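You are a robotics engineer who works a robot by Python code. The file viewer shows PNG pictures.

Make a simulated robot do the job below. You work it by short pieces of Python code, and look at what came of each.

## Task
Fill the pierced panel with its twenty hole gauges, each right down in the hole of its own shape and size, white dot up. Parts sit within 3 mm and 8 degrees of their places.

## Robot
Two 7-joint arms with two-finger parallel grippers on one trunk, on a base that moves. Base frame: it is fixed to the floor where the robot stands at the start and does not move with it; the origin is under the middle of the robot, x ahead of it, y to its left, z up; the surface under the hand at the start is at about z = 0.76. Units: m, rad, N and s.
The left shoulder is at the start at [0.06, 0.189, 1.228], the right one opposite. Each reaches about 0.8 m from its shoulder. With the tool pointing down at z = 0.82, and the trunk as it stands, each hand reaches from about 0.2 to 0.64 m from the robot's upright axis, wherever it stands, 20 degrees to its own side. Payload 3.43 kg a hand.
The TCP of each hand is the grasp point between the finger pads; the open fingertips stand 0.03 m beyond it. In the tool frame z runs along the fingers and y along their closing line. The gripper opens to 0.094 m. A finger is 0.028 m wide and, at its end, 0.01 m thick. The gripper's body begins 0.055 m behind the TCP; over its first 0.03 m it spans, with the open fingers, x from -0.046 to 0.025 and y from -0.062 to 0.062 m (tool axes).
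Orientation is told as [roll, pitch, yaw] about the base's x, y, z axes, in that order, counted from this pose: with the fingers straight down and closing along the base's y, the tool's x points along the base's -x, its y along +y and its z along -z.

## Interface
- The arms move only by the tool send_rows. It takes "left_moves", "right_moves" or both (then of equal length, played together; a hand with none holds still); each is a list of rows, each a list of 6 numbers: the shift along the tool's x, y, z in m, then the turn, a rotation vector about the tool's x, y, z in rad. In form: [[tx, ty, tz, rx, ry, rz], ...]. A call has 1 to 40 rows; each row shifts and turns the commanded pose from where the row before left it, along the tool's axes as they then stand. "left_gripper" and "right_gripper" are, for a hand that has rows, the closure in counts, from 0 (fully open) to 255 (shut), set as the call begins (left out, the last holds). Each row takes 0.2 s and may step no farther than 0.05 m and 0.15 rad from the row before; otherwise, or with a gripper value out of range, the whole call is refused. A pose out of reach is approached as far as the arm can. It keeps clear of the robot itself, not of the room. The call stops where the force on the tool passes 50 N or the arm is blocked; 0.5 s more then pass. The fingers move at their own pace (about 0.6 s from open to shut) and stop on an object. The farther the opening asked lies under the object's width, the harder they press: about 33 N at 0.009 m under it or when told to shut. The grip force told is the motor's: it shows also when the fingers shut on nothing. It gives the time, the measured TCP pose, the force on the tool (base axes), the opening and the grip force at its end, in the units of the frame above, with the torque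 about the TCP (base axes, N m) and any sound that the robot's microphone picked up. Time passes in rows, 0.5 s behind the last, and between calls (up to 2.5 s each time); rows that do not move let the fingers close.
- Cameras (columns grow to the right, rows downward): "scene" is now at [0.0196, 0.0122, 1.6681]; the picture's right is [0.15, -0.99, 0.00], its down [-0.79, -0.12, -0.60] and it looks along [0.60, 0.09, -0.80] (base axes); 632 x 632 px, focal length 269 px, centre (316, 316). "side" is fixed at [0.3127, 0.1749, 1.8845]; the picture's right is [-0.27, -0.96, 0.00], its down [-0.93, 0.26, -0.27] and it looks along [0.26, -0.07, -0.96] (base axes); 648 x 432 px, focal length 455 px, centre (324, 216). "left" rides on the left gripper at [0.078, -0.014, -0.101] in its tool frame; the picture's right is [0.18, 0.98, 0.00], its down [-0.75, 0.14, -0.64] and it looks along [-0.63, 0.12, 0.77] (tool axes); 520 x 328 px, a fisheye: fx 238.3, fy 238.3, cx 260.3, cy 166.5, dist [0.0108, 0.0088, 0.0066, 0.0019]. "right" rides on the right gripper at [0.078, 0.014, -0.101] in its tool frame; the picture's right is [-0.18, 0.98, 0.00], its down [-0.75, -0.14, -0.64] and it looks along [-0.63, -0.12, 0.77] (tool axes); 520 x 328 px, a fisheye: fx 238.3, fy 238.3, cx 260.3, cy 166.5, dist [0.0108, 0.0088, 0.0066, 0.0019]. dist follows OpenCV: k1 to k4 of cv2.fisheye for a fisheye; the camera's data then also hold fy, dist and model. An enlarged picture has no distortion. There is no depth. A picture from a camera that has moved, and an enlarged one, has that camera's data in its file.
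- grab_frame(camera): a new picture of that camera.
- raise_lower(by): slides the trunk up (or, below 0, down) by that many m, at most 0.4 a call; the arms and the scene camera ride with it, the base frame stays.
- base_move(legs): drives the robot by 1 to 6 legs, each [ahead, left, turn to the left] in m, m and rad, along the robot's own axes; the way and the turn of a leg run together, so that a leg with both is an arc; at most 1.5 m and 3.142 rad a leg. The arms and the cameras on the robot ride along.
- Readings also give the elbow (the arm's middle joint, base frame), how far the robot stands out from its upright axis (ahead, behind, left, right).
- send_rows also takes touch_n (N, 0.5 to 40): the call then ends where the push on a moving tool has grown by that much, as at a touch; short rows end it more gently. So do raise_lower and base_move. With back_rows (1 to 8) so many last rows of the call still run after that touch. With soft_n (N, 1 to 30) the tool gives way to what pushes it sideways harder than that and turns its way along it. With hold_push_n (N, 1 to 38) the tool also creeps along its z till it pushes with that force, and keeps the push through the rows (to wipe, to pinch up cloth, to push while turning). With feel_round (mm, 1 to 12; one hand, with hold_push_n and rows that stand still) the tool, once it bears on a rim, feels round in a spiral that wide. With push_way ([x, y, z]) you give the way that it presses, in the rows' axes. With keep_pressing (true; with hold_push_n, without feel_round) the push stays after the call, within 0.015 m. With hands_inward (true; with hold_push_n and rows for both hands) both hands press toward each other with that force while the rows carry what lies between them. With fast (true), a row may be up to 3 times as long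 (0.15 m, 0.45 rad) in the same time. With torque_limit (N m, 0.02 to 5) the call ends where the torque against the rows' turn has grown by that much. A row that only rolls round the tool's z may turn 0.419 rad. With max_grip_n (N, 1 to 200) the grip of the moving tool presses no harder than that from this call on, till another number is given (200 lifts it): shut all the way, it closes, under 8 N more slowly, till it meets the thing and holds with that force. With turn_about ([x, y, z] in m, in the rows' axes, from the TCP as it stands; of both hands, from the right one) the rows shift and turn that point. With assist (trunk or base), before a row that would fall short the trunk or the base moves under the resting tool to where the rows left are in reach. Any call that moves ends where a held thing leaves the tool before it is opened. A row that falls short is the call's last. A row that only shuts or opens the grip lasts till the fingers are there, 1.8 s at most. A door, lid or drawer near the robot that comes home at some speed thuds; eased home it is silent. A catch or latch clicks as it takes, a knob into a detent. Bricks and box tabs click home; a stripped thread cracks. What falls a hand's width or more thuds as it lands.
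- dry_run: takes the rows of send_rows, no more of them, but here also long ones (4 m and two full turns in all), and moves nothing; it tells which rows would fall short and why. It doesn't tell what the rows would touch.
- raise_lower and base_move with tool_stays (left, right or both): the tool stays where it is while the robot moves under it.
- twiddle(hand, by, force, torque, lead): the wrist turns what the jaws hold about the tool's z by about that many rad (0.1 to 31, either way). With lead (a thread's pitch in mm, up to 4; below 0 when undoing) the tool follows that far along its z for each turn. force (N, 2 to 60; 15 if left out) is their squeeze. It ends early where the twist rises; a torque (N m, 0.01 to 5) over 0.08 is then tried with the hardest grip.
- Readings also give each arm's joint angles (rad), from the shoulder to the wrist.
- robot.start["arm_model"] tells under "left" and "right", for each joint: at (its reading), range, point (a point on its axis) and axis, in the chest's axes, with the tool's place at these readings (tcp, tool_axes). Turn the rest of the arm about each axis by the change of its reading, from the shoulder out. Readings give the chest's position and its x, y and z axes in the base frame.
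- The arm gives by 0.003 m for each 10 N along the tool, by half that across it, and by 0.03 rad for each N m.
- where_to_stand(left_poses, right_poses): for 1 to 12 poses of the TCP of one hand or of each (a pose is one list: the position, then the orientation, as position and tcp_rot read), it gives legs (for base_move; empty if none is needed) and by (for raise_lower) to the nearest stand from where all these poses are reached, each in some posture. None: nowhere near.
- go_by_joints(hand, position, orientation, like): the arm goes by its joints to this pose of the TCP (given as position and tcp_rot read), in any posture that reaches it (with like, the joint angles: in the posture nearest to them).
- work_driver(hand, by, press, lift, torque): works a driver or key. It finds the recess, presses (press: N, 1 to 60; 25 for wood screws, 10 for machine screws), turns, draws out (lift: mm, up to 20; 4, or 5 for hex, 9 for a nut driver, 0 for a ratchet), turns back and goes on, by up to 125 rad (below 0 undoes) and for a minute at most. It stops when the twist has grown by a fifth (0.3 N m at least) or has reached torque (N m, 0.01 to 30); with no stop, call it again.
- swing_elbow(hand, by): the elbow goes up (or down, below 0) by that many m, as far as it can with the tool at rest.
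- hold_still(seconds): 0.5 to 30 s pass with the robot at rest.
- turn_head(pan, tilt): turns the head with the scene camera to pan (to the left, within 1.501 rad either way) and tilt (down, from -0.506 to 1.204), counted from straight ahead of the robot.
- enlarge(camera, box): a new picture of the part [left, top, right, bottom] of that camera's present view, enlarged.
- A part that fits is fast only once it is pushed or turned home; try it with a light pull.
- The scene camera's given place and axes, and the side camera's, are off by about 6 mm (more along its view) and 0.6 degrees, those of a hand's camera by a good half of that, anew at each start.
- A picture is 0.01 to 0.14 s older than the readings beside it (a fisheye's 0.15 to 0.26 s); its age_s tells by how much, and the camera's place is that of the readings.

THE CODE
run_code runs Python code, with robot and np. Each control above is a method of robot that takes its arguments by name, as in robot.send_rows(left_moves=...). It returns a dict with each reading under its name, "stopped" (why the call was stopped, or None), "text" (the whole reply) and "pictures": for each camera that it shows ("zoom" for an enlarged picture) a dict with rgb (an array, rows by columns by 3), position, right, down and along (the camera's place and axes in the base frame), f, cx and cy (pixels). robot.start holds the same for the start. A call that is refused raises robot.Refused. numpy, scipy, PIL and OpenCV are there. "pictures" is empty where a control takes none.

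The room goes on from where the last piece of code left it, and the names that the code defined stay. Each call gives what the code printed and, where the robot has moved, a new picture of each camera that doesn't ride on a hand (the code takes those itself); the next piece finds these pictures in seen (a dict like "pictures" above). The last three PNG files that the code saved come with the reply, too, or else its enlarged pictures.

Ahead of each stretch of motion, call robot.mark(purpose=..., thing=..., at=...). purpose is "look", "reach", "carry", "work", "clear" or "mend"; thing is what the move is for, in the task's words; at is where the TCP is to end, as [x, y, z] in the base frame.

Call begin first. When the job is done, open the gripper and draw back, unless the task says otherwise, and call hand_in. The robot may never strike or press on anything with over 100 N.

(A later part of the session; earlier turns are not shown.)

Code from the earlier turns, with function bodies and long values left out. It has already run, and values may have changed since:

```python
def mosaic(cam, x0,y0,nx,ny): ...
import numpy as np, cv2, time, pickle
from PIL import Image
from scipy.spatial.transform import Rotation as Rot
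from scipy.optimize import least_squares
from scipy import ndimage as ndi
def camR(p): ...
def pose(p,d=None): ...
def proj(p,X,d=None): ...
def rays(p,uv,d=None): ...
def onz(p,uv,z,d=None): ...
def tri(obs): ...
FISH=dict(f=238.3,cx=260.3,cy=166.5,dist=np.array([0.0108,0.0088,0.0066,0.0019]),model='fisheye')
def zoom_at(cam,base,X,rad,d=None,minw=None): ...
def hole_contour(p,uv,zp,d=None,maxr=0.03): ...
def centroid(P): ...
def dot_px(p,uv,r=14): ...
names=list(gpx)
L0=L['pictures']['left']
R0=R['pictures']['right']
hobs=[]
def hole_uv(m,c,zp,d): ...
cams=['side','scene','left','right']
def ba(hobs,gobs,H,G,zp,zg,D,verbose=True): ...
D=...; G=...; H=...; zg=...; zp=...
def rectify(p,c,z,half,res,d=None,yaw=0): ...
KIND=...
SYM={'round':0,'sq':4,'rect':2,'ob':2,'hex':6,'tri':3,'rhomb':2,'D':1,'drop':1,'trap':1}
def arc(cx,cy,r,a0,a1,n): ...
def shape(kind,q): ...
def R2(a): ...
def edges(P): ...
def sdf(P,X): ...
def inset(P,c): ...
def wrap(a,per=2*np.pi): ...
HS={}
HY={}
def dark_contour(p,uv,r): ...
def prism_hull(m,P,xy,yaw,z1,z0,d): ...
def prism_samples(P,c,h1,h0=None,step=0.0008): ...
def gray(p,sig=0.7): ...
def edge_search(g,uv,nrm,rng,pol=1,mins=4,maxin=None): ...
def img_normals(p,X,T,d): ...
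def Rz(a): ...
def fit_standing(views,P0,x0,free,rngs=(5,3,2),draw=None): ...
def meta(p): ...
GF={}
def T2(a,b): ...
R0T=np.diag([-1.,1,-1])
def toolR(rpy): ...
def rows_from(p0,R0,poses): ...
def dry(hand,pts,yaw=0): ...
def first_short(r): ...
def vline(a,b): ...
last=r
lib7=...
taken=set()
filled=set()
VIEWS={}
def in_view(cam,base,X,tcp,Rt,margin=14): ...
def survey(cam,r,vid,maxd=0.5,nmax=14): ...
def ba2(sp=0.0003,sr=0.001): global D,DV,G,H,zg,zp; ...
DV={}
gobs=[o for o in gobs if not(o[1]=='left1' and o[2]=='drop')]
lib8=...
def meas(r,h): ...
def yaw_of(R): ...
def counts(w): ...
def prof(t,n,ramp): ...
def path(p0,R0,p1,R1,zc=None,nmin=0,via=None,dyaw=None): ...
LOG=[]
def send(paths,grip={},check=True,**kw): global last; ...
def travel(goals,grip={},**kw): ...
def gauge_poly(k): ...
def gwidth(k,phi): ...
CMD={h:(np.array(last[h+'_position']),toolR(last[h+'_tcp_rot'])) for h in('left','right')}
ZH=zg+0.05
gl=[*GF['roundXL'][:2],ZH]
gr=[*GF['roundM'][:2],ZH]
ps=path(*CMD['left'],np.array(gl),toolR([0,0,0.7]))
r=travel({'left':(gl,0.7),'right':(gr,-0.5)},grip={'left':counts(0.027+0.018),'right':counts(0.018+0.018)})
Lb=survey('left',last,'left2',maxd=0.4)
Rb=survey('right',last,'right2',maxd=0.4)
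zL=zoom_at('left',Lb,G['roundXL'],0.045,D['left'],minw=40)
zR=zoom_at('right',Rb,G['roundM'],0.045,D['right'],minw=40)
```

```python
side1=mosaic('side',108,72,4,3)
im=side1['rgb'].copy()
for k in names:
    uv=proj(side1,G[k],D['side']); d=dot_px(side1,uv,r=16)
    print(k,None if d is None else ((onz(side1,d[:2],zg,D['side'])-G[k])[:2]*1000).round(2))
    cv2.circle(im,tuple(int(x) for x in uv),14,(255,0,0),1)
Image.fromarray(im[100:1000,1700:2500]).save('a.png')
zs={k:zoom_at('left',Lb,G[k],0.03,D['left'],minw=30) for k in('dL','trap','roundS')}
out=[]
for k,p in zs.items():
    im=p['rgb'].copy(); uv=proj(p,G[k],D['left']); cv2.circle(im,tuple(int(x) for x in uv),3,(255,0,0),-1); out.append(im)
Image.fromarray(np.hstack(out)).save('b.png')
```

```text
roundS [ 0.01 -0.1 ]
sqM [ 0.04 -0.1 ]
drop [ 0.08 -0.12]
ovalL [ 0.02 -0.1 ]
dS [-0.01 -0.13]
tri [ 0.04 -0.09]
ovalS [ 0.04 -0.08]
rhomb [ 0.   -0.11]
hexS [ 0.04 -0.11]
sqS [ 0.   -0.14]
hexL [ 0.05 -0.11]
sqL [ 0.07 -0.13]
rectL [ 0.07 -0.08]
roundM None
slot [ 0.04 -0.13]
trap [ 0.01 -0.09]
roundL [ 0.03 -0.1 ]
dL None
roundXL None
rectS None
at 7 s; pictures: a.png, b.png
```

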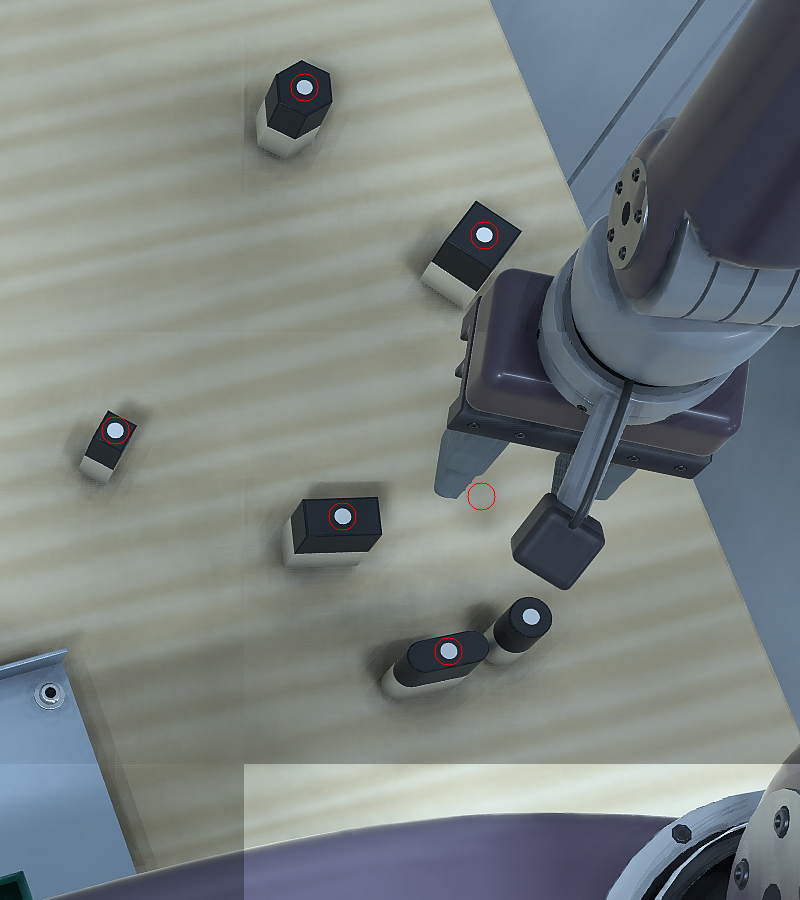

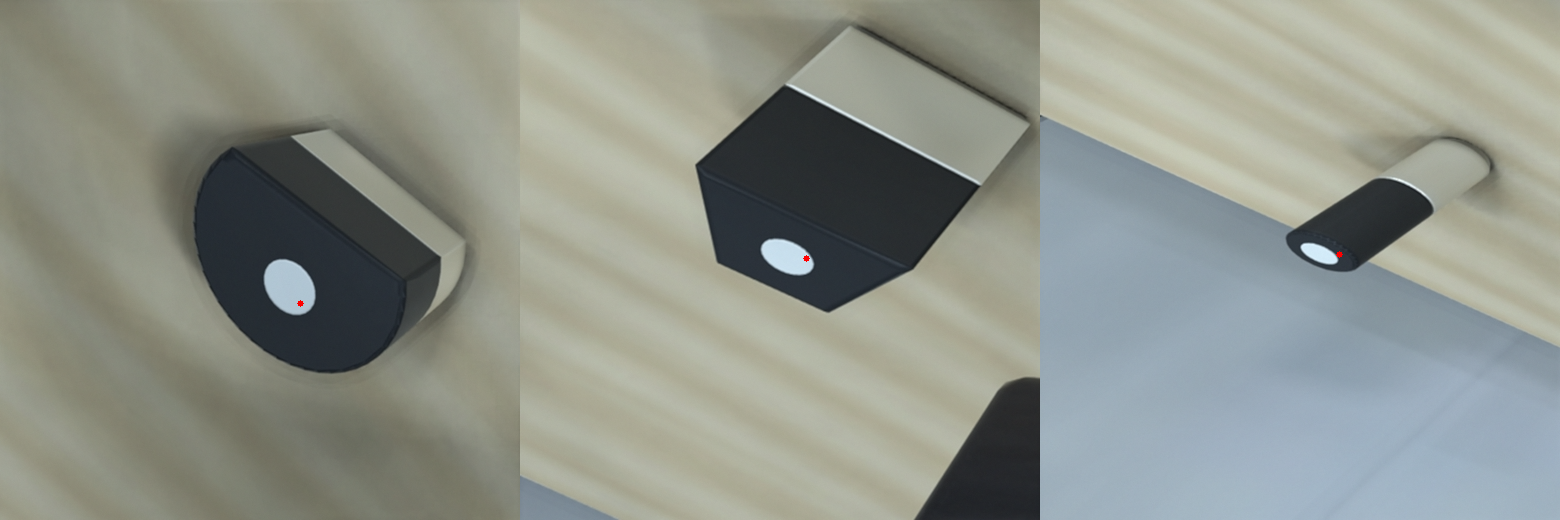

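```python
lib9='''
def find_dot(p,X,d,tol=0.007):
    uv=proj(p,X,d); a=np.linspace(0,2*np.pi,24,endpoint=False)
    ring=proj(p,X+0.0037*np.c_[np.cos(a),np.sin(a),0*a],d); A=centroid(ring)[1]
    box=proj(p,X+(tol+0.007)*np.c_[np.cos(a),np.sin(a),0*a],d); Hh,W=p['rgb'].shape[:2]
    x0,y0=np.maximum(box.min(0).astype(int)-3,0); x1,y1=np.minimum(box.max(0).astype(int)+4,[W,Hh])
    if x1-x0<8 or y1-y0<8: return None
    g=p['rgb'][y0:y1,x0:x1].astype(np.float32).mean(2); lo=np.percentile(g,2)
    lab,n=ndi.label(g>lo+0.5*(np.percentile(g,99.5)-lo)); best=None
    for i in range(1,n+1):
        m=lab==i
        if not 0.75*A<m.sum()<1.3*A or m[0].any() or m[-1].any() or m[:,0].any() or m[:,-1].any(): continue
        rg=ndi.binary_dilation(m,iterations=4)&~ndi.binary_dilation(m,iterations=2)
        l=np.median(g[rg]); h=np.median(g[m])
        if np.percentile(g[rg],80)>0.55*h: continue
        w=np.clip((g-l)/(h-l)*1.4-0.2,0,1)*ndi.binary_dilation(m,iterations=2)
        cy,cx=ndi.center_of_mass(w); q=np.array([cx+0.5+x0,cy+0.5+y0]); e=np.linalg.norm(onz(p,q,X[2],d)-X)
        if e<tol and (best is None or e<best[0]): best=(e,q)
    return None if best is None else best[1]
def survey(cam,r,vid,maxd=0.5,nmax=14,base=None,add=True):
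    global gobs,hobs
    if base is None: base=robot.grab_frame(camera=cam)['pictures'][cam]
    gobs=[o for o in gobs if o[1]!=vid]; hobs=[o for o in hobs if o[1]!=vid]
    tcp=np.array(r[cam+'_position']); Rt=toolR(r[cam+'_tcp_rot']); VIEWS[vid]=(cam,tcp,Rt)
    cand=[('g',k,G[k]) for k in names if k not in taken]+[('h',k,H[k]) for k in names if k not in filled]
    cand=[c for c in cand if in_view(cam,base,c[2],tcp,Rt,8) and np.linalg.norm(c[2]-base['position'])<maxd]
    cand.sort(key=lambda c:np.linalg.norm(c[2]-base['position'])); got=[]
    for t,k,X in cand:
        if len(got)>=nmax: break
        p=zoom_at(cam,base,X,0.03,D[cam],minw=30); uv=proj(p,X,D[cam])
        if t=='g':
            d=find_dot(p,X,D[cam])
            if d is None: continue
            e=onz(p,d[:2],X[2],D[cam])-X
            gobs.append((cam,vid,k,meta(p),d[:2]))
        else:
            c=hole_contour(p,uv,zp,D[cam])
            if c is None: continue
            P=onz(p,c,zp,D[cam])[:,:2]; cc,A=centroid(P); e=cc-X[:2]
            if np.abs(sdf(HS[k],(P-cc)@R2(HY[k]))).max()>0.0008: continue
            hobs.append((cam,vid,k,meta(p),c))
        got.append((t,k,(e[:2]*1000).round(1).tolist()))
    print(vid,got); return base
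'''
open('lib9.py','w').write(lib9); exec(lib9)
d=dot_px(side1,(1700+530,100+617),r=16); Xn=onz(side1,d[:2],zg,D['side']); print('roundM moved by',(Xn-G['roundM']).round(4),'to',Xn.round(4))
GF['roundM'][:3]+=Xn-G['roundM']; G['roundM']=Xn
gobs=[o for o in gobs if o[2]!='roundM']+[('side','side0','roundM',meta(side1),d[:2])]
survey('left',last,'left2',maxd=0.45,base=Lb); survey('right',last,'right2',maxd=0.45,base=Rb)
ba2(0.0003,0.001); ba2(0.001,0.002)
```

```text
roundM moved by [-0.0562 -0.0012  0.    ] to [ 0.5542 -0.2933  0.8016]
left2 [('g', 'dL', [-0.7, -2.2]), ('g', 'roundXL', [-0.7, -0.9]), ('g', 'roundS', [3.8, -3.3])]
right2 [('g', 'slot', [-1.1, -0.3]), ('g', 'roundM', [-1.1, -0.3]), ('g', 'rectL', [-0.9, -0.2]), ('g', 'sqS', [-0.8, -0.2])]
zp zg 0.78478 0.80302 +- 0.002
side [-1.  -1.2 -3.6 -2.6 -3.8  1.7] +- [1.4 1.5 2.  1.5 1.4 1.5]
scene [-1.7 -6.3  4.  -0.3 -0.2 -1.7] +- [1.  1.4 1.7 1.2 1.3 1.4]
left [-4.1  0.  -0.5  1.3  3.   9.1] +- [0.9 1.3 1.6 1.1 1.1 1.3]
right [ 2.3 -1.1  2.1 -3.2  4.5  4.5] +- [0.8 1.3 1.7 1.3 1.  1.2]
  left0 [ 0.01  0.32 -0.04 -0.25 -1.78  0.9 ] n 16 rms 0.26
  left1 [-0.09 -0.76 -0.84  0.31  0.28 -0.67] n 11 rms 0.22
  left2 [0.03 0.13 1.66 0.02 1.48 0.17] n 3 rms 0.14
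  right0 [ 0.01  0.13  0.27 -0.92 -0.16  0.61] n 16 rms 0.18
  right1 [-0.64 -0.66 -1.21  1.67 -0.14 -0.79] n 10 rms 0.34
  right2 [ 0.78  0.27  0.23 -0.55  0.57  0.38] n 4 rms 0.04
  scene0 [-0.01 -0.02  0.01 -0.01 -0.   -0.03] n 28 rms 0.04
  side0 [-0.01 -0.01 -0.01 -0.05 -0.07  0.03] n 36 rms 0.04
zp zg 0.78517 0.80339 +- 0.0023
side [-0.5 -0.5 -4.  -2.2 -3.8  1. ] +- [1.8 1.9 2.6 2.2 2.2 2.6]
scene [-1.4 -5.8  3.3 -0.3 -0.5 -2.1] +- [1.7 1.8 2.3 2.  2.3 2.5]
left [-3.7 -0.2 -0.9  1.4  2.9  8.2] +- [1.5 1.4 2.  1.5 1.8 2. ]
right [ 2.  -1.2  1.3 -3.2  4.8  3.8] +- [1.5 1.5 2.  1.6 1.8 1.9]
  left0 [-0.36  0.59 -0.17  0.47 -1.66  1.38] n 16 rms 0.23
  left1 [-0.4  -1.08 -1.3  -0.81  0.75 -0.27] n 11 rms 0.15
  left2 [0.24 0.29 1.54 0.7  1.63 0.29] n 3 rms 0.12
  right0 [ 0.04  0.18  0.56 -0.79  0.19  0.96] n 16 rms 0.17
  right1 [-0.53 -1.05 -1.16  0.41  0.33 -0.48] n 10 rms 0.27
  right2 [ 0.95  0.47  0.54 -0.41  0.48  0.43] n 4 rms 0.03
  scene0 [-0.09 -0.27  0.09 -0.02 -0.04 -0.17] n 28 rms 0.04
  side0 [-0.03 -0.03 -0.1  -0.18 -0.29  0.08] n 36 rms 0.04
at 7 s; pictures: 217_zoom.png, 218_zoom.png, 219_zoom.png
```

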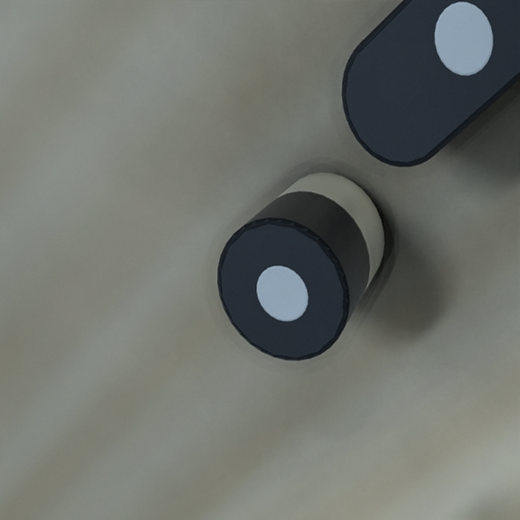

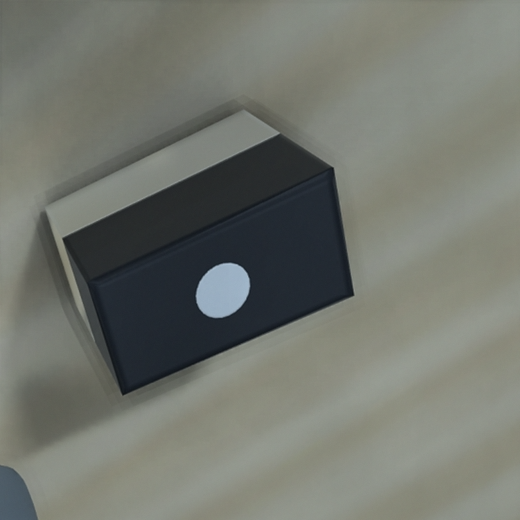

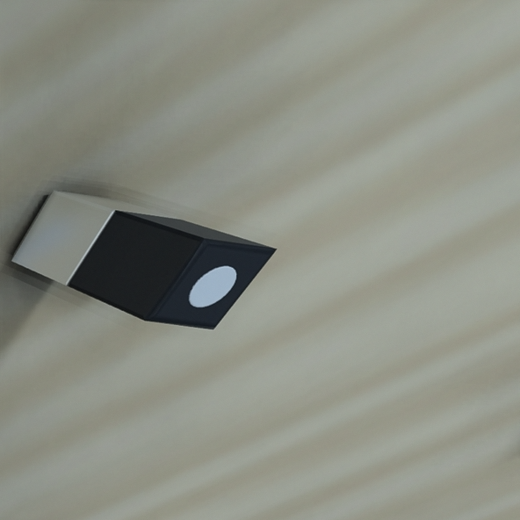

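```python
lib10='''
HB=0.0213; HT=0.0390; CH=0.0007
INS={k:0.00095 for k in names}
DOT={k:(R2(-GF[k][3])@(G[k][:2]-GF[k][:2]) if KIND[k] in('D','drop','trap') else np.zeros(2)) for k in names}
def finger_occl(X,cpos,tcp,Rt,w):
    c=(cpos-tcp)@Rt; x=(X-tcp)@Rt; occ=np.zeros(len(X),bool)
    for z in np.linspace(-0.02,0.0315,40):
        s=(z-c[2])/(x[:,2]-c[2]); b=c+s[:,None]*(x-c)
        occ|=(s<1.01)&(abs(b[:,0])<(0.0135 if z>0.024 else 0.016))&(abs(b[:,1])>w/2-0.0022)&(abs(b[:,1])<w/2+0.022)
    return occ
def fit_prism(p,d,k,X0,Rg0,sig,fing=None,rngs=(12,6,3,2),draw=False,sgeo=(0.00004,0.0001,0.0002),dot=True):
    """X0: centre of (effective) top; sig: priors on dx,dy,dz,tiltx,tilty,yaw"""
    y=np.zeros(9); sg=np.r_[sig,sgeo]; cpos=pose(p,d)[1]; g=gray(p,0.8)
    def st(y): return X0+y[:3],Rot.from_rotvec([y[3],y[4],0]).as_matrix()@Rz(y[5])@Rg0
    du=None
    if dot:
        Xd=X0+Rg0@np.r_[DOT[k],CH]; du=find_dot(p,Xd,d)
        if du is not None and sig[0]>0.0005: y[:2]=(onz(p,du,Xd[2],d)-Xd)[:2]
    P0=inset(HS[k],INS[k]); N0,h0=edges(P0)
    for rng in rngs:
        X,R=st(y); pts,tan,kd=prism_samples(P0,(cpos-X)@R,HB,HT,step=0.0006)
        nin=np.c_[N0[(pts[:,:2]@N0.T-h0).argmax(1)],np.zeros(len(pts))]
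        def W(y,pts=pts,kd=kd,nin=nin):
            X,R=st(y); q=pts-y[6]*nin; q[kd==1,2]-=y[7]; q[kd==3,2]-=y[8]; return q@R.T+X
        Wp=W(y); uv,nr=img_normals(p,Wp,tan@R.T,d)
        ctr=proj(p,X+R@[0,0,-HB/2],d); flip=((uv-ctr)*nr).sum(1)<0; nr[flip]*=-1
        e,ok,b=edge_search(g,uv,nr,rng,pol=np.where(kd>=3,0,1),mins=2.5)
        if fing is not None: ok&=~finger_occl(Wp,cpos,*fing)
        wt=np.where(kd>=3,0.5,1.0)[ok]
        def f(y):
            r=((proj(p,W(y)[ok],d)-e[ok])*nr[ok]).sum(1)/(0.3*max(1,rng/3))
            r=wt*np.sign(r)*np.sqrt(np.log1p(r*r))*0.35
            if du is not None:
                X,R=st(y); r=np.r_[r,(proj(p,X+R@np.r_[DOT[k],CH],d)-du)/0.6]
            return np.r_[r,y/sg]
        s=least_squares(f,y,x_scale=np.minimum(sg,[1e-3]*3+[.02]*3+[1e-3]*3)); y=s.x
    res=((proj(p,W(y),d)-e)*nr).sum(1); sd=np.sqrt(np.diag(np.linalg.inv(s.jac.T@s.jac)))
    X,R=st(y); out=dict(X=X,R=R,y=y,sd=sd,dot=du is not None,inl={int(j):(int((ok&(kd==j)&(abs(res)<0.7)).sum()),int((ok&(kd==j)).sum())) for j in range(5)})
    im=p['rgb'].copy(); im=(255*(im/255.)**0.7).astype(np.uint8)
    for q,o,r_ in zip(proj(p,W(y),d),ok,res):
        cv2.circle(im,tuple(int(v*8-4) for v in q),6,(0,255,0) if o and abs(r_)<0.7 else ((255,0,0) if o else (0,120,255)),-1,cv2.LINE_AA,3)
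    out['im']=im; return out
def show(o): print('  d',(o['y'][:3]*1000).round(2),'rot',np.degrees(o['y'][3:6]).round(2),'geo',(o['y'][6:]*1000).round(2),'sd',(o['sd'][:3]*1000).round(2),np.degrees(o['sd'][3:6]).round(2),o['dot'],o['inl'])
'''
open('lib10.py','w').write(lib10); exec(lib10)
ims=[]
for cam,base,k,v in (('left',Lb,'roundXL','left2'),('left',Lb,'dL','left2'),('right',Rb,'rectL','right2'),('right',Rb,'sqS','right2'),('right',Rb,'roundM','right2'),('left',Lb,'trap','left2')):
    p=zoom_at(cam,base,G[k]-[0,0,0.012],0.028,D[cam],minw=28)
    o=fit_prism(p,D[cam]+DV[v],k,np.r_[GF[k][:2],zg-CH],Rz(GF[k][3]),[.002,.002,.0002,1e-4,1e-4,.05],sgeo=(3e-4,1e-3,2e-3),rngs=(10,6,3,2)); print(k); show(o); ims.append(o['im'])
Image.fromarray(np.vstack([np.hstack(ims[:3]),np.hstack(ims[3:])])).save('a.png')
```

```text
roundXL
  d [-0.02 -0.01 -0.  ] rot [0.   0.   0.38] geo [-0.01 -0.23  0.12] sd [0.07 0.08 0.2 ] [0.01 0.01 2.7 ] True {0: (40, 40), 1: (30, 31), 2: (22, 25), 3: (32, 32), 4: (24, 30)}
dL
  d [-0.02  0.11  0.01] rot [ 0.   -0.   -0.25] geo [ 0.01 -0.35  0.02] sd [0.09 0.03 0.2 ] [0.01 0.01 0.15] True {0: (33, 38), 1: (49, 49), 2: (25, 38), 3: (46, 49), 4: (18, 30)}
rectL
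  d [ 0.08 -0.04 -0.01] rot [-0.    0.   -0.13] geo [0.04 0.08 0.58] sd [0.08 0.02 0.2 ] [0.01 0.01 0.06] True {0: (77, 77), 1: (77, 77), 2: (35, 37), 3: (77, 77), 4: (25, 28)}
sqS
  d [-0.03 -0.14  0.07] rot [-0.   -0.    0.29] geo [-0.04  0.12  0.76] sd [0.17 0.12 0.19] [0.01 0.01 0.17] True {0: (40, 40), 1: (40, 40), 2: (40, 40), 3: (37, 40), 4: (24, 26)}
roundM
  d [ 0.11 -0.04  0.  ] rot [ 0.   -0.    0.24] geo [-0.05 -0.    0.49] sd [0.01 0.07 0.2 ] [0.01 0.01 2.63] True {0: (40, 40), 1: (30, 31), 2: (30, 37), 3: (32, 32), 4: (24, 29)}
trap
  d [-0.28 -0.02  0.21] rot [-0.    0.   -0.31] geo [-0.07 -0.15  0.23] sd [0.24 0.02 0.19] [0.01 0.01 0.14] True {0: (51, 82), 1: (47, 47), 2: (20, 40), 3: (47, 47), 4: (16, 32)}
at 7 s; pictures: a.png
```

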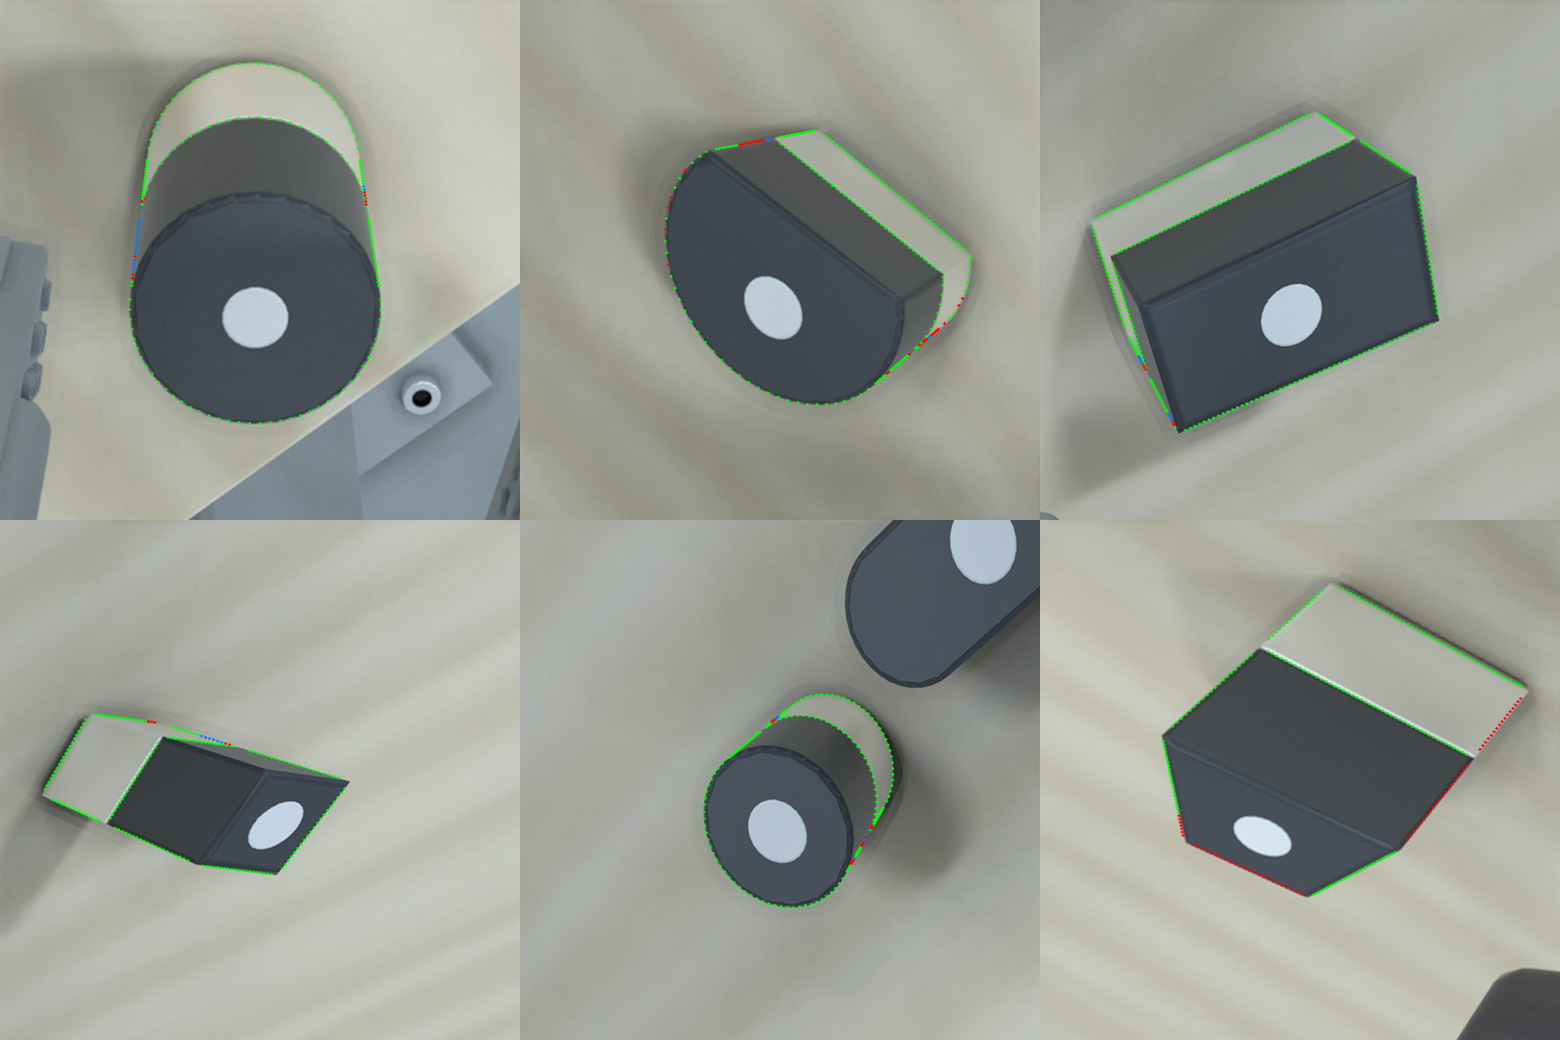

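```python
HT=0.0394
def tool_pt(p,uv,h,zt):
    tcp,Rt=meas(last,h); t,v=rays(p,np.array(uv,float),D[h]); c=(t-tcp)@Rt; v=v@Rt
    return c+v*((zt-c[2])/v[...,2])[...,None]
ims=[];tipz={}
for h,base in(('left',Lb),('right',Rb)):
    tcp,Rt=meas(last,h); w=last[h+'_grip_width']
    p=zoom_at(h,base,tcp+Rt@[0,0,0.025],0.03,D[h],minw=42); tipz[h]=p
    im=cv2.resize(p['rgb'],None,fx=2,fy=2,interpolation=cv2.INTER_CUBIC)
    for sy in(-1,1):
        q=np.array([[0.014,sy*w/2,0.0],[0.014,sy*w/2,0.03],[-0.014,sy*w/2,0.03],[-0.014,sy*w/2,0]])
        cv2.polylines(im,[(proj(p,tcp+q@Rt.T,D[h])*2).astype(np.int32)],False,(255,0,0),1)
    ims.append(im)
Image.fromarray(np.hstack(ims)).save('a.png')
```

```text
at 7 s; pictures: none, as the robot has not moved
```

View /workdir/runs/start0/a.png

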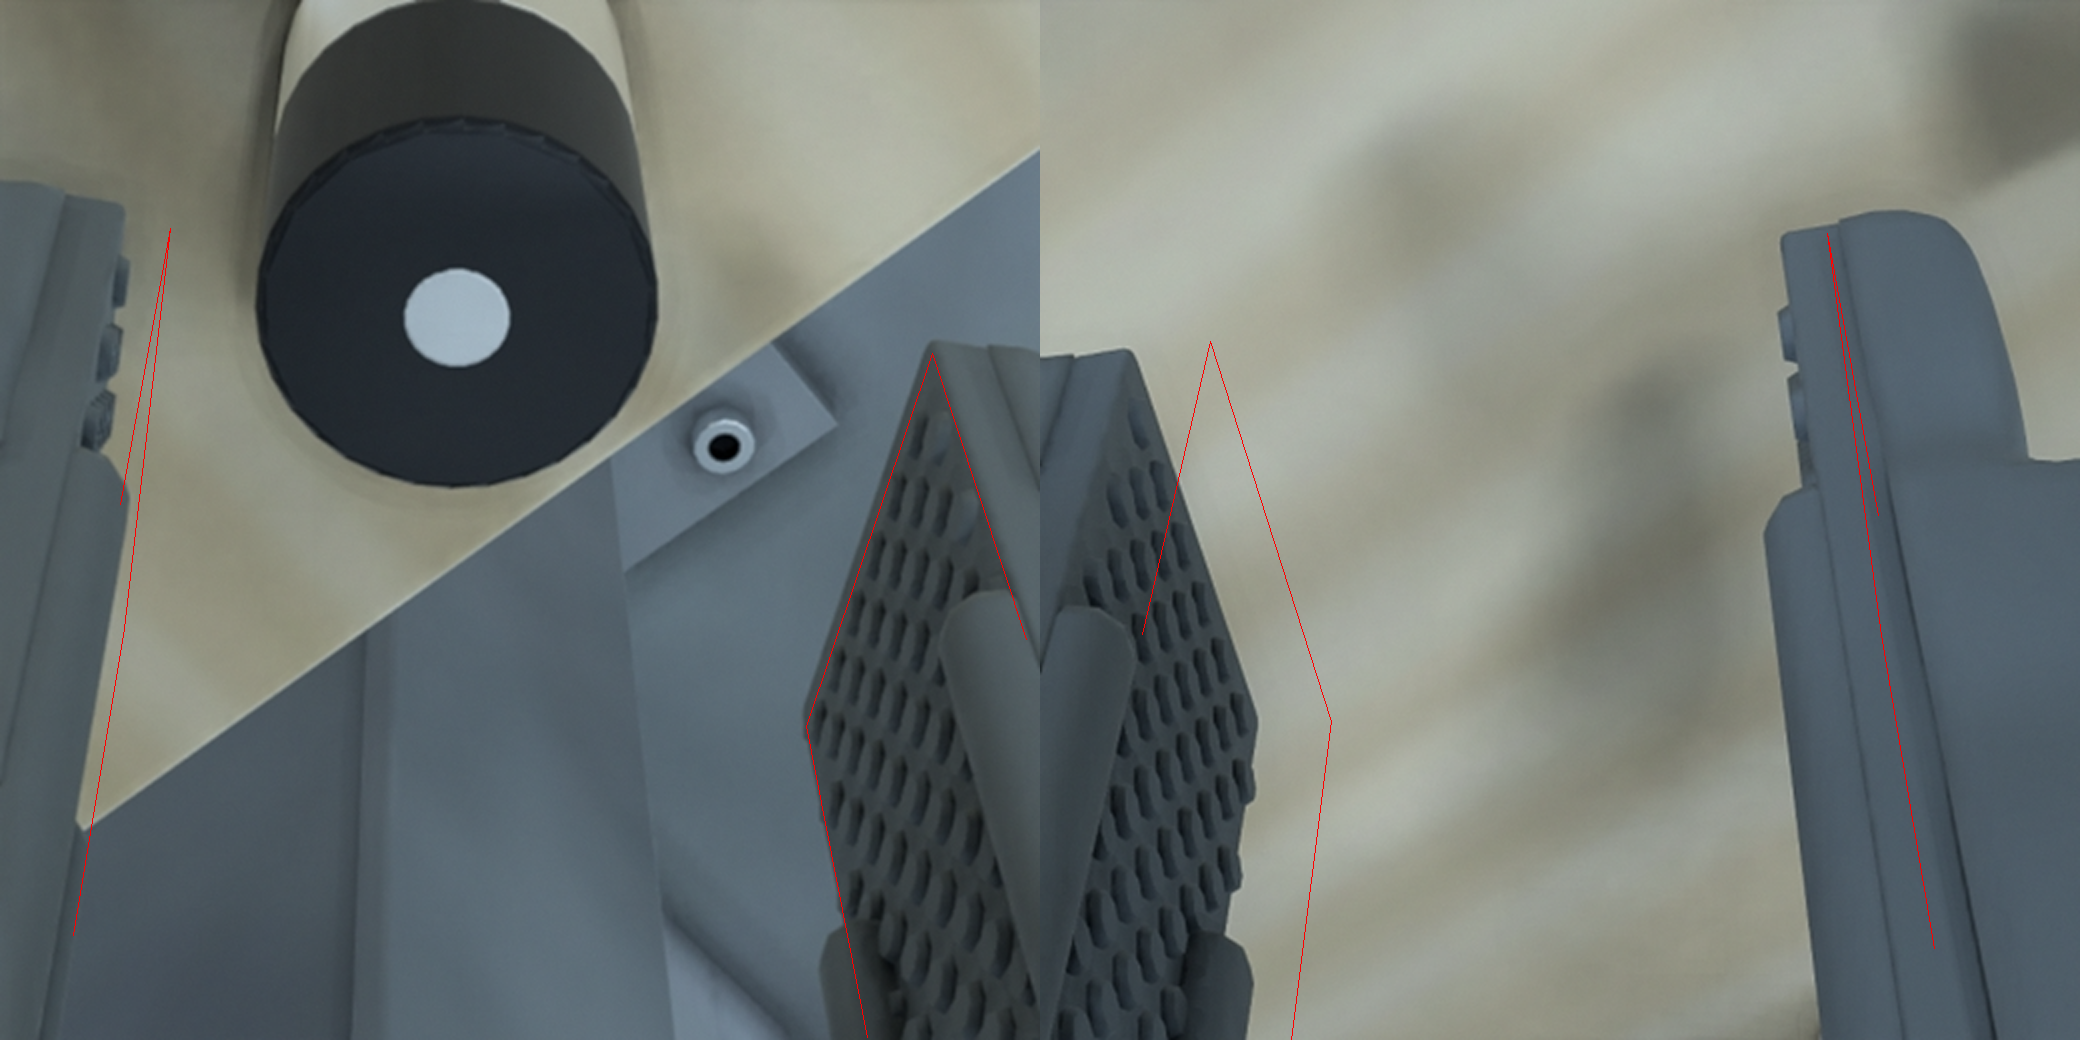

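```python
print('left',(tool_pt(tipz['left'],np.array([[125,203],[932,341],[804,715]])/2,'left',0.03)*1000).round(1))
print('right',(tool_pt(tipz['right'],np.array([[1780-1040,234],[1130-1040,348],[1258-1040,718]])/2,'right',0.03)*1000).round(1))
ims=[];bz={}
for h,base,b0 in(('left',Lb,L0),('right',Rb,R0)):
    p=robot.enlarge(camera=h,box=[95,150,435,290])['pictures']['zoom']; bz[h]=p
    im=cv2.resize((255*(p['rgb']/255)**0.6).astype(np.uint8),None,fx=2,fy=2,interpolation=cv2.INTER_CUBIC)[250:750]
    i2=cv2.resize(b0['rgb'][80:205,130:390],None,fx=4,fy=4,interpolation=cv2.INTER_CUBIC)
    tcp,Rt=meas(robot.start,h)
    for sy in(-1,1):
        q=np.array([[0.014,sy*.047,0.0],[0.014,sy*.047,0.03],[-0.014,sy*.047,0.03],[-0.014,sy*.047,0]])
        cv2.polylines(i2,[((proj(b0,tcp+q@Rt.T,D[h])-[130,80])*4).astype(np.int32)],False,(255,0,0),1)
    ims.append(np.vstack([im,i2]))
Image.fromarray(np.hstack(ims)).save('c.png')
```

```text
left [[ 15.1 -25.5  30. ]
 [ 14.8  22.5  30. ]
 [-13.1  22.3  30. ]]
right [[ 14.5  15.5  30. ]
 [ 14.5 -22.9  30. ]
 [-12.8 -22.8  30. ]]
at 7 s; pictures: none, as the robot has not moved
```

View /workdir/runs/start0/c.png

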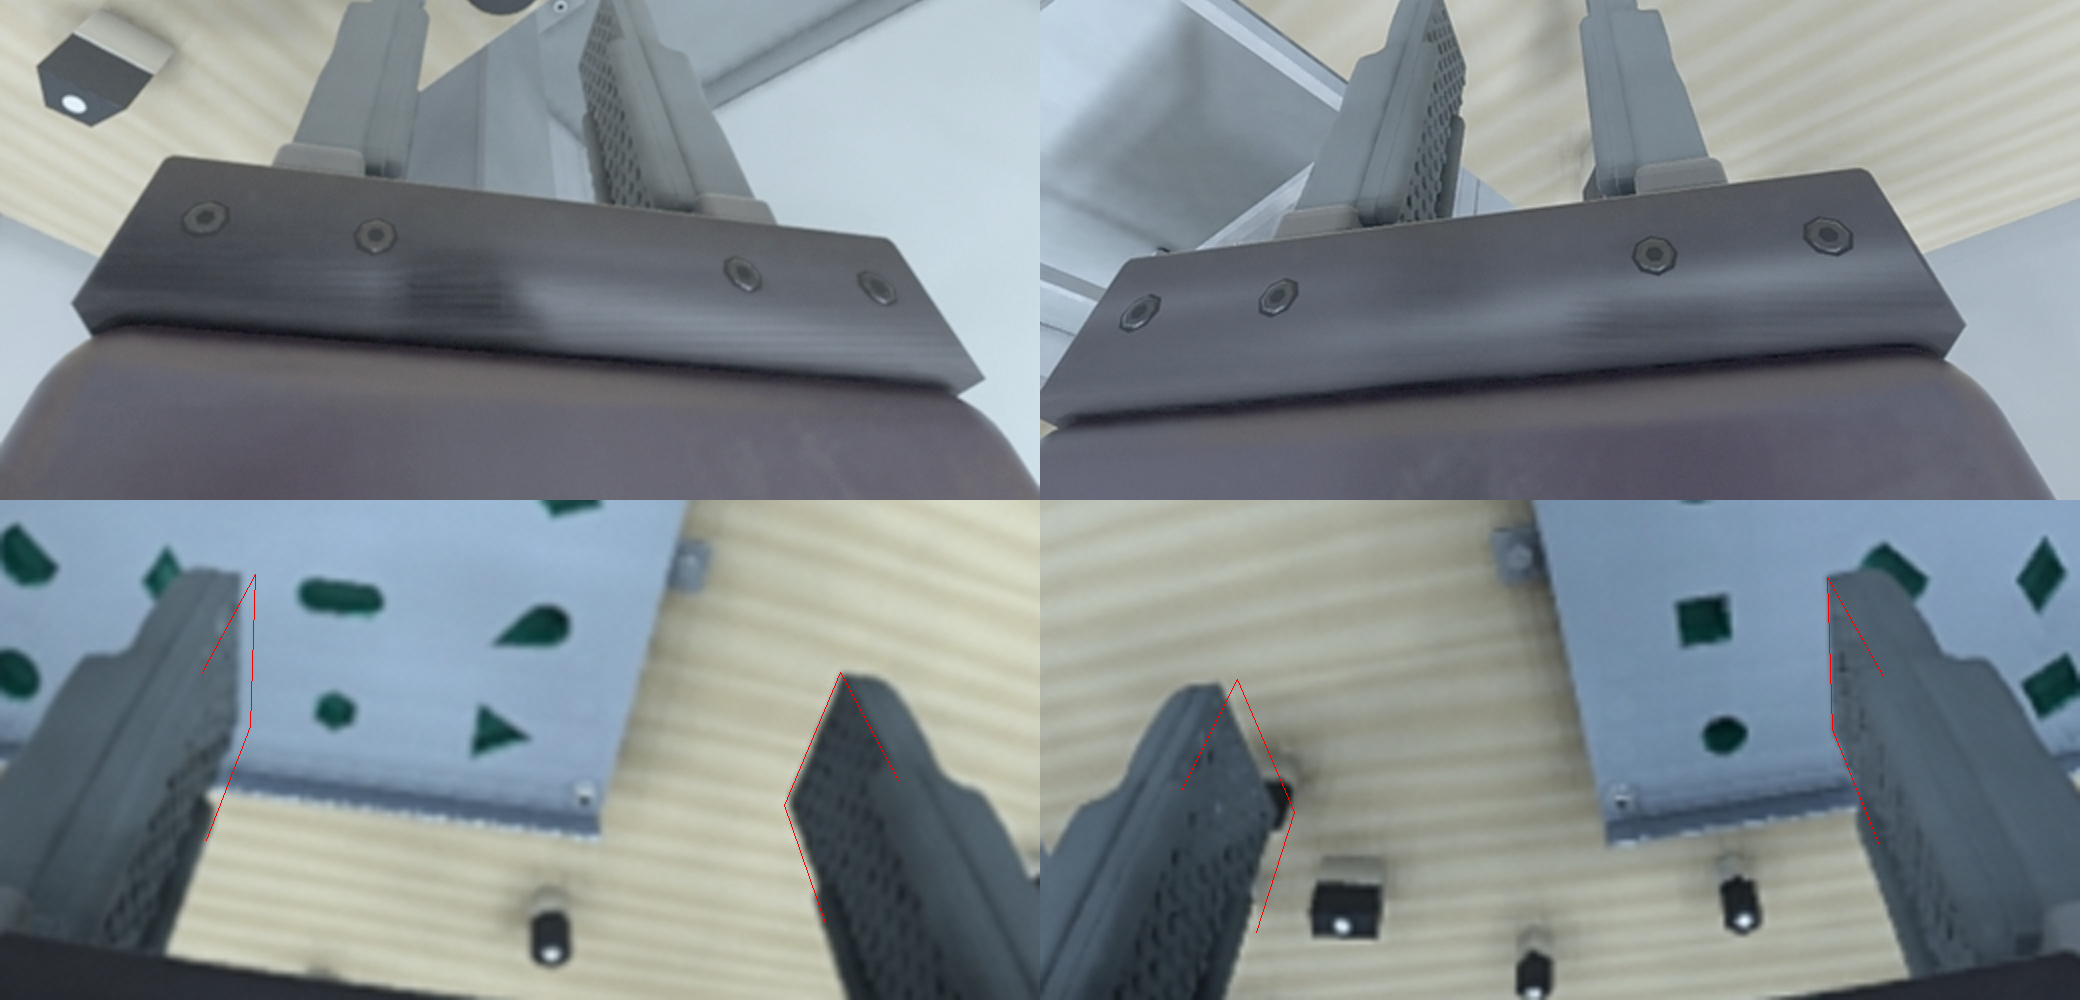

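```python
def tool_x(p,uv,h,xt):
    tcp,Rt=meas(last,h); t,v=rays(p,np.array(uv,float),D[h]); c=(t-tcp)@Rt; v=v@Rt
    return c+v*((xt-c[0])/v[...,0])[...,None]
for xt in(0.022,0.025):
  for h,uv in(('left',[(205,467),(376,486),(742,523),(877,537),(73,552),(985,628)]),('right',[(99,562),(238,547),(614,505),(788,486),(925,575)])):
    q=tool_x(bz[h],np.array(uv)/2,h,xt)*1000; print(h,q[:,1:].round(1).tolist(),'mid',q[:4,1].mean().round(2))
print(Lb['age_s'],Rb['age_s'])
R2b=robot.grab_frame(camera='right')['pictures']['right']; print(np.abs(R2b['rgb'].astype(int)-Rb['rgb']).mean())
```

```text
left [[-43.5, -62.5], [-23.7, -62.8], [23.7, -62.7], [43.2, -62.8], [-51.5, -74.0], [50.9, -74.1]] mid -0.09
right [[-47.0, -62.9], [-27.8, -63.0], [18.6, -62.9], [37.6, -63.0], [45.4, -74.0]] mid -4.66
left [[-42.2, -64.7], [-23.5, -64.9], [21.4, -64.9], [39.9, -64.9], [-49.7, -75.6], [47.1, -75.7]] mid -1.1
right [[-43.6, -64.9], [-25.4, -64.9], [18.4, -64.9], [36.4, -65.0], [43.8, -75.4]] mid -3.57
0.21 0.168
1.22671787054409
at 7 s; pictures: none, as the robot has not moved
```

```python
ims=[]
for h,base,b0,pts in(('left',Lb,L0,[[15.1,-25.5,30],[14.8,22.5,30],[-13.1,22.3,30]]),('right',Rb,R0,[[14.5,15.5,30],[14.5,-22.9,30],[-12.8,-22.8,30]])):
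    col=[]
    for pic,rd,dw in((base,last,0),(b0,robot.start,(robot.start[h+'_grip_width']-last[h+'_grip_width'])/2)):
        tcp,Rt=meas(rd,h); q=np.array(pts)/1000; q[:,1]+=np.sign(q[:,1])*dw
        i2=cv2.resize(pic['rgb'][80:180,130:390],None,fx=4,fy=4,interpolation=cv2.INTER_CUBIC)
        for u in (proj(pic,tcp+q@Rt.T,D[h])+0.5-[130,80])*4: cv2.circle(i2,(int(u[0]),int(u[1])),2,(255,0,0),-1)
        col.append(i2)
    ims.append(np.vstack(col))
Image.fromarray(np.vstack(ims)).save('c.png')
```

```text
at 7 s; pictures: c.png
```

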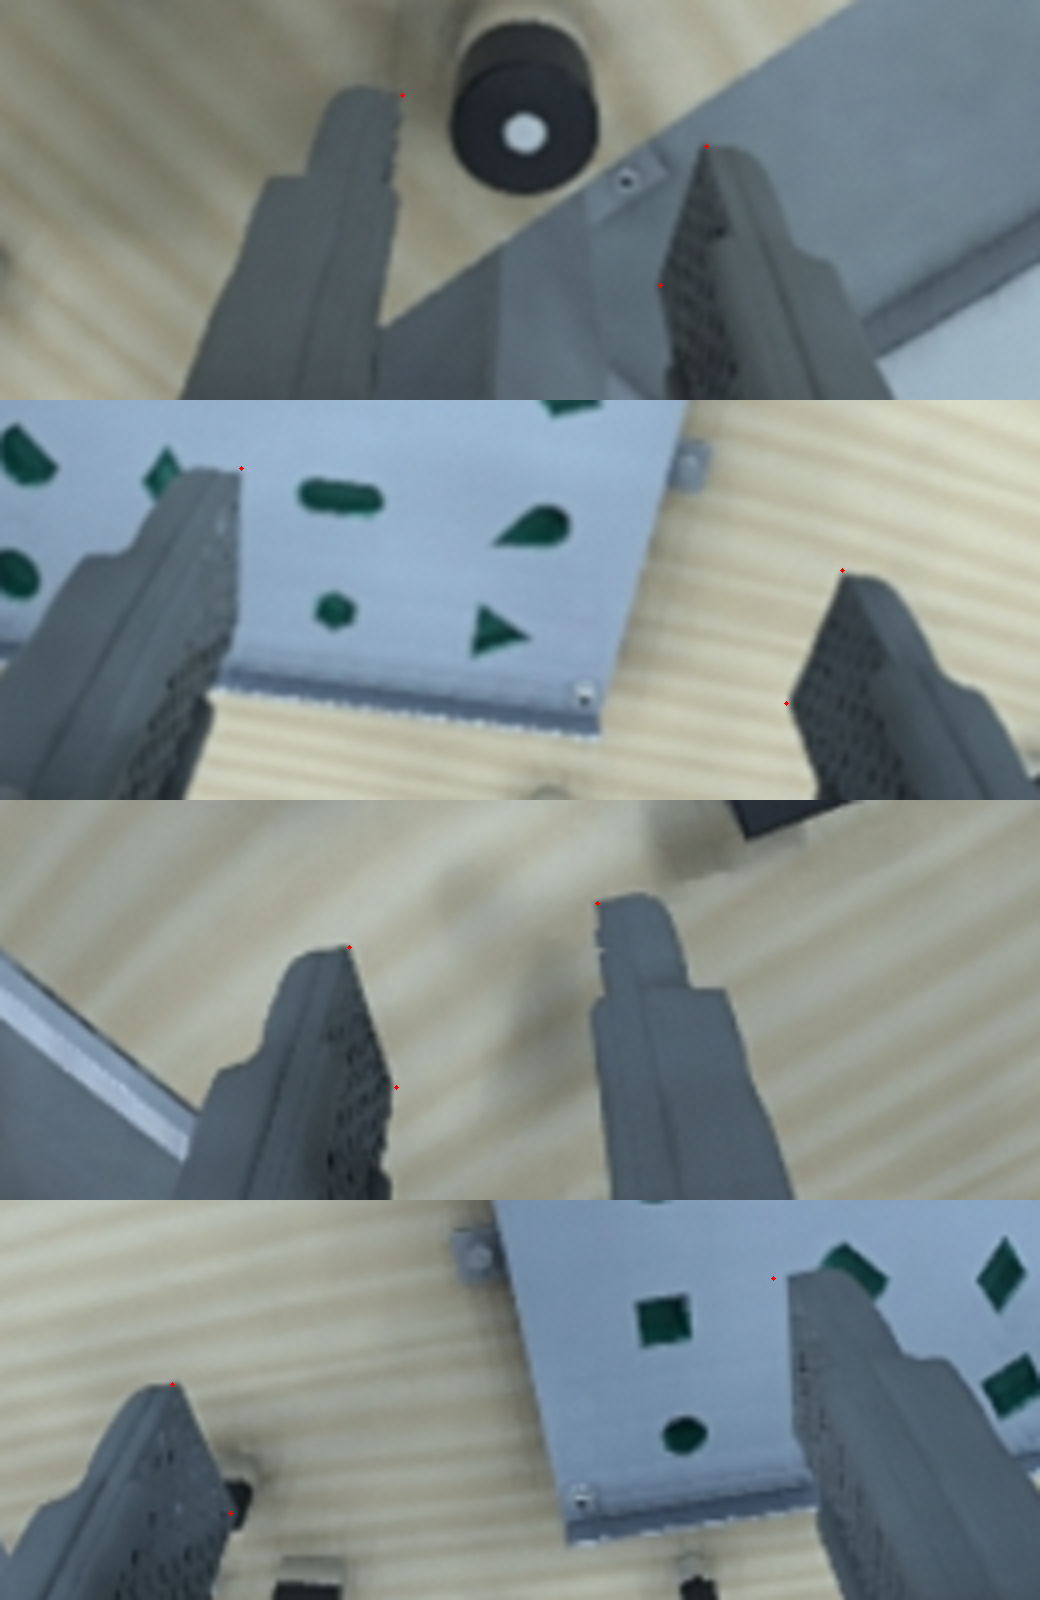

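```python
TC={}
for h,base,off in(('left',Lb,[0.0009,-0.0015,0]),('right',Rb,[0.00085,-0.0037,0])):
    tcp,Rt=meas(last,h); Rc,tc=pose(base,D[h])
    Rs=[Rc.T@Rt,pose({'left':L0,'right':R0}[h],D[h])[0].T@meas(robot.start,h)[1]]
    print(h,Rot.from_matrix(Rs[0].T@Rs[1]).as_rotvec().round(4))
    TC[h]=(Rc.T@(tcp+Rt@off-tc),Rot.from_matrix(Rs).mean().as_matrix())
lib11='''
def tool_of(p,h,d=None):
    Rc,tc=pose(p,D[h] if d is None else d); return tc+Rc@TC[h][0],Rc@TC[h][1]
GRIP=0.015   # fingertips this far under the gauge top
HELD={}; PHI={}
def look_pick(h,k,phi=None):
    base=robot.grab_frame(camera=h)['pictures'][h]; tcp,Rt=tool_of(base,h); w=last[h+'_grip_width']
    X0=np.r_[GF[k][:2],zg-CH]
    p=zoom_at(h,base,X0-[0,0,0.012],0.03,D[h],minw=36)
    o=fit_prism(p,D[h],k,X0,Rz(GF[k][3]),[.004,.004,.0012,.002,.002,.05 if SYM[KIND[k]] else 1e-4],fing=(tcp,Rt,w+0.003),rngs=(16,8,4,2,2)); show(o)
    Image.fromarray(o['im']).save('pick.png')
    good=o['dot'] and o['inl'][0][0]>0.7*o['inl'][0][1] and o['inl'][1][0]>0.7*o['inl'][1][1]
    if not good: raise RuntimeError('gauge not seen as expected')
    gy=np.arctan2(o['R'][1,0],o['R'][0,0])
    ty=yaw_of(Rt) if phi is None else yaw_of(Rt)+wrap(gy+phi-yaw_of(Rt))
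    ph=ty-gy; wd,c=gwidth(k,ph); d=gauge_poly(k)@[np.cos(ph),np.sin(ph)]
    tgt=o['X']+np.r_[c*np.array([-np.sin(ty),np.cos(ty)]),CH-GRIP+0.03]
    dp=tgt-tcp; dR=toolR([0,0,ty])@Rt.T
    print('  move',(dp*1000).round(1),'turn',np.degrees(Rot.from_matrix(dR).as_rotvec()).round(2),'width',round(wd*1000,1))
    HELD[h]=dict(k=k,phi=ph,w=wd,X=toolR([0,0,ty]).T@(o['X']-tgt),R=toolR([0,0,ty]).T@o['R'])
    return dp,dR
def line(h,dp,dR,fz,fxy=None):
    p0,R0=CMD[h]; rv=Rot.from_matrix(dR).as_rotvec(); fxy=fxy or fz
    return [(p0+dp*[b,b,a],Rot.from_rotvec(rv*b).as_matrix()@R0) for a,b in zip(fz,fxy)]
def do_pick(h,k,dp,dR):
    send({h:line(h,dp,dR,[.15,.5,.85,1],[.45,.9,1,1])})
    r=send({h:[CMD[h]]},grip={h:255},check=False); taken.add(k)
    if abs(r[h+'_grip_width']-HELD[h]['w'])>0.004: raise RuntimeError('odd grip width')
def look_held(h,sig=(.002,.001,.001,.01,.01,.04),base=None,name='held.png',d=None):
    hd=HELD[h]; k=hd['k']; d=D[h] if d is None else d
    if base is None: base=robot.grab_frame(camera=h)['pictures'][h]
    tcp,Rt=tool_of(base,h,d); X0=tcp+Rt@hd['X']; sig=list(sig)
    if not SYM[KIND[k]]: sig[5]=1e-4
    sig[0]=sig[1]=max(sig[:2])
    p=zoom_at(h,base,X0-[0,0,0.014],0.028,d,minw=38)
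    o=fit_prism(p,d,k,X0,Rt@hd['R'],sig,fing=(tcp,Rt,hd['w']),rngs=(12,6,3,2,2)); show(o)
    Image.fromarray(o['im']).save(name)
    o['Xt']=Rt.T@(o['X']-tcp); o['Rt']=Rt.T@o['R']; o['pic']=p
    print('  in tool',(o['Xt']*1000).round(2),'axis',np.degrees(o['Rt'][:2,2]).round(2),'phi',np.degrees(wrap(yaw_of(Rt)-np.arctan2(o['R'][1,0],o['R'][0,0]))).round(2))
    return o
'''
open('lib11.py','w').write(lib11); exec(lib11)
dp,dR=look_pick('left','roundXL')
robot.mark(purpose='reach',thing='the largest round gauge',at=[float(x) for x in CMD['left'][0]+dp])
do_pick('left','roundXL',dp,dR)
o=look_held('left')
```

```text
left [-0.0005 -0.001   0.0051]
right [0.0003 0.0017 0.0019]
  d [-0.19 -1.03  0.71] rot [-0.   -0.05  0.  ] geo [-0.02 -0.02 -0.02] sd [0.13 0.16 0.39] [0.09 0.09 0.01] True {0: (40, 40), 1: (31, 32), 2: (22, 26), 3: (32, 32), 4: (20, 30)}
  move [  0.4  -2.9 -32.8] turn [0.22 0.07 0.  ] width 26.9
left n4 t7.9 at [0.5954 0.5611 0.8194] yaw 40.2 err [-1.2 -1.2  2. ] [-2. -1.  1.] F [0.3, -0.3, -0.3] w 0.0455 g 0.2
left n1 t8.4 at [0.5959 0.5609 0.8182] yaw 40.2 err [-0.7 -1.4  0.8] [-3.  1.  1.] F [-0.6, -0.2, 1.5] w 0.0257 g 33.0
  d [-0.35 -0.78  0.82] rot [-0.04 -0.26 -0.  ] geo [-0.01 -0.01  0.03] sd [0.15 0.19 0.33] [0.2  0.17 0.01] True {0: (19, 19), 1: (22, 23), 2: (1, 1), 3: (29, 29), 4: (13, 15)}
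  in tool [ 0.78 -0.37 14.88] axis [0.2  0.24] phi 40.13
at 8 s; pictures: scene, side, pick.png, held.png
```

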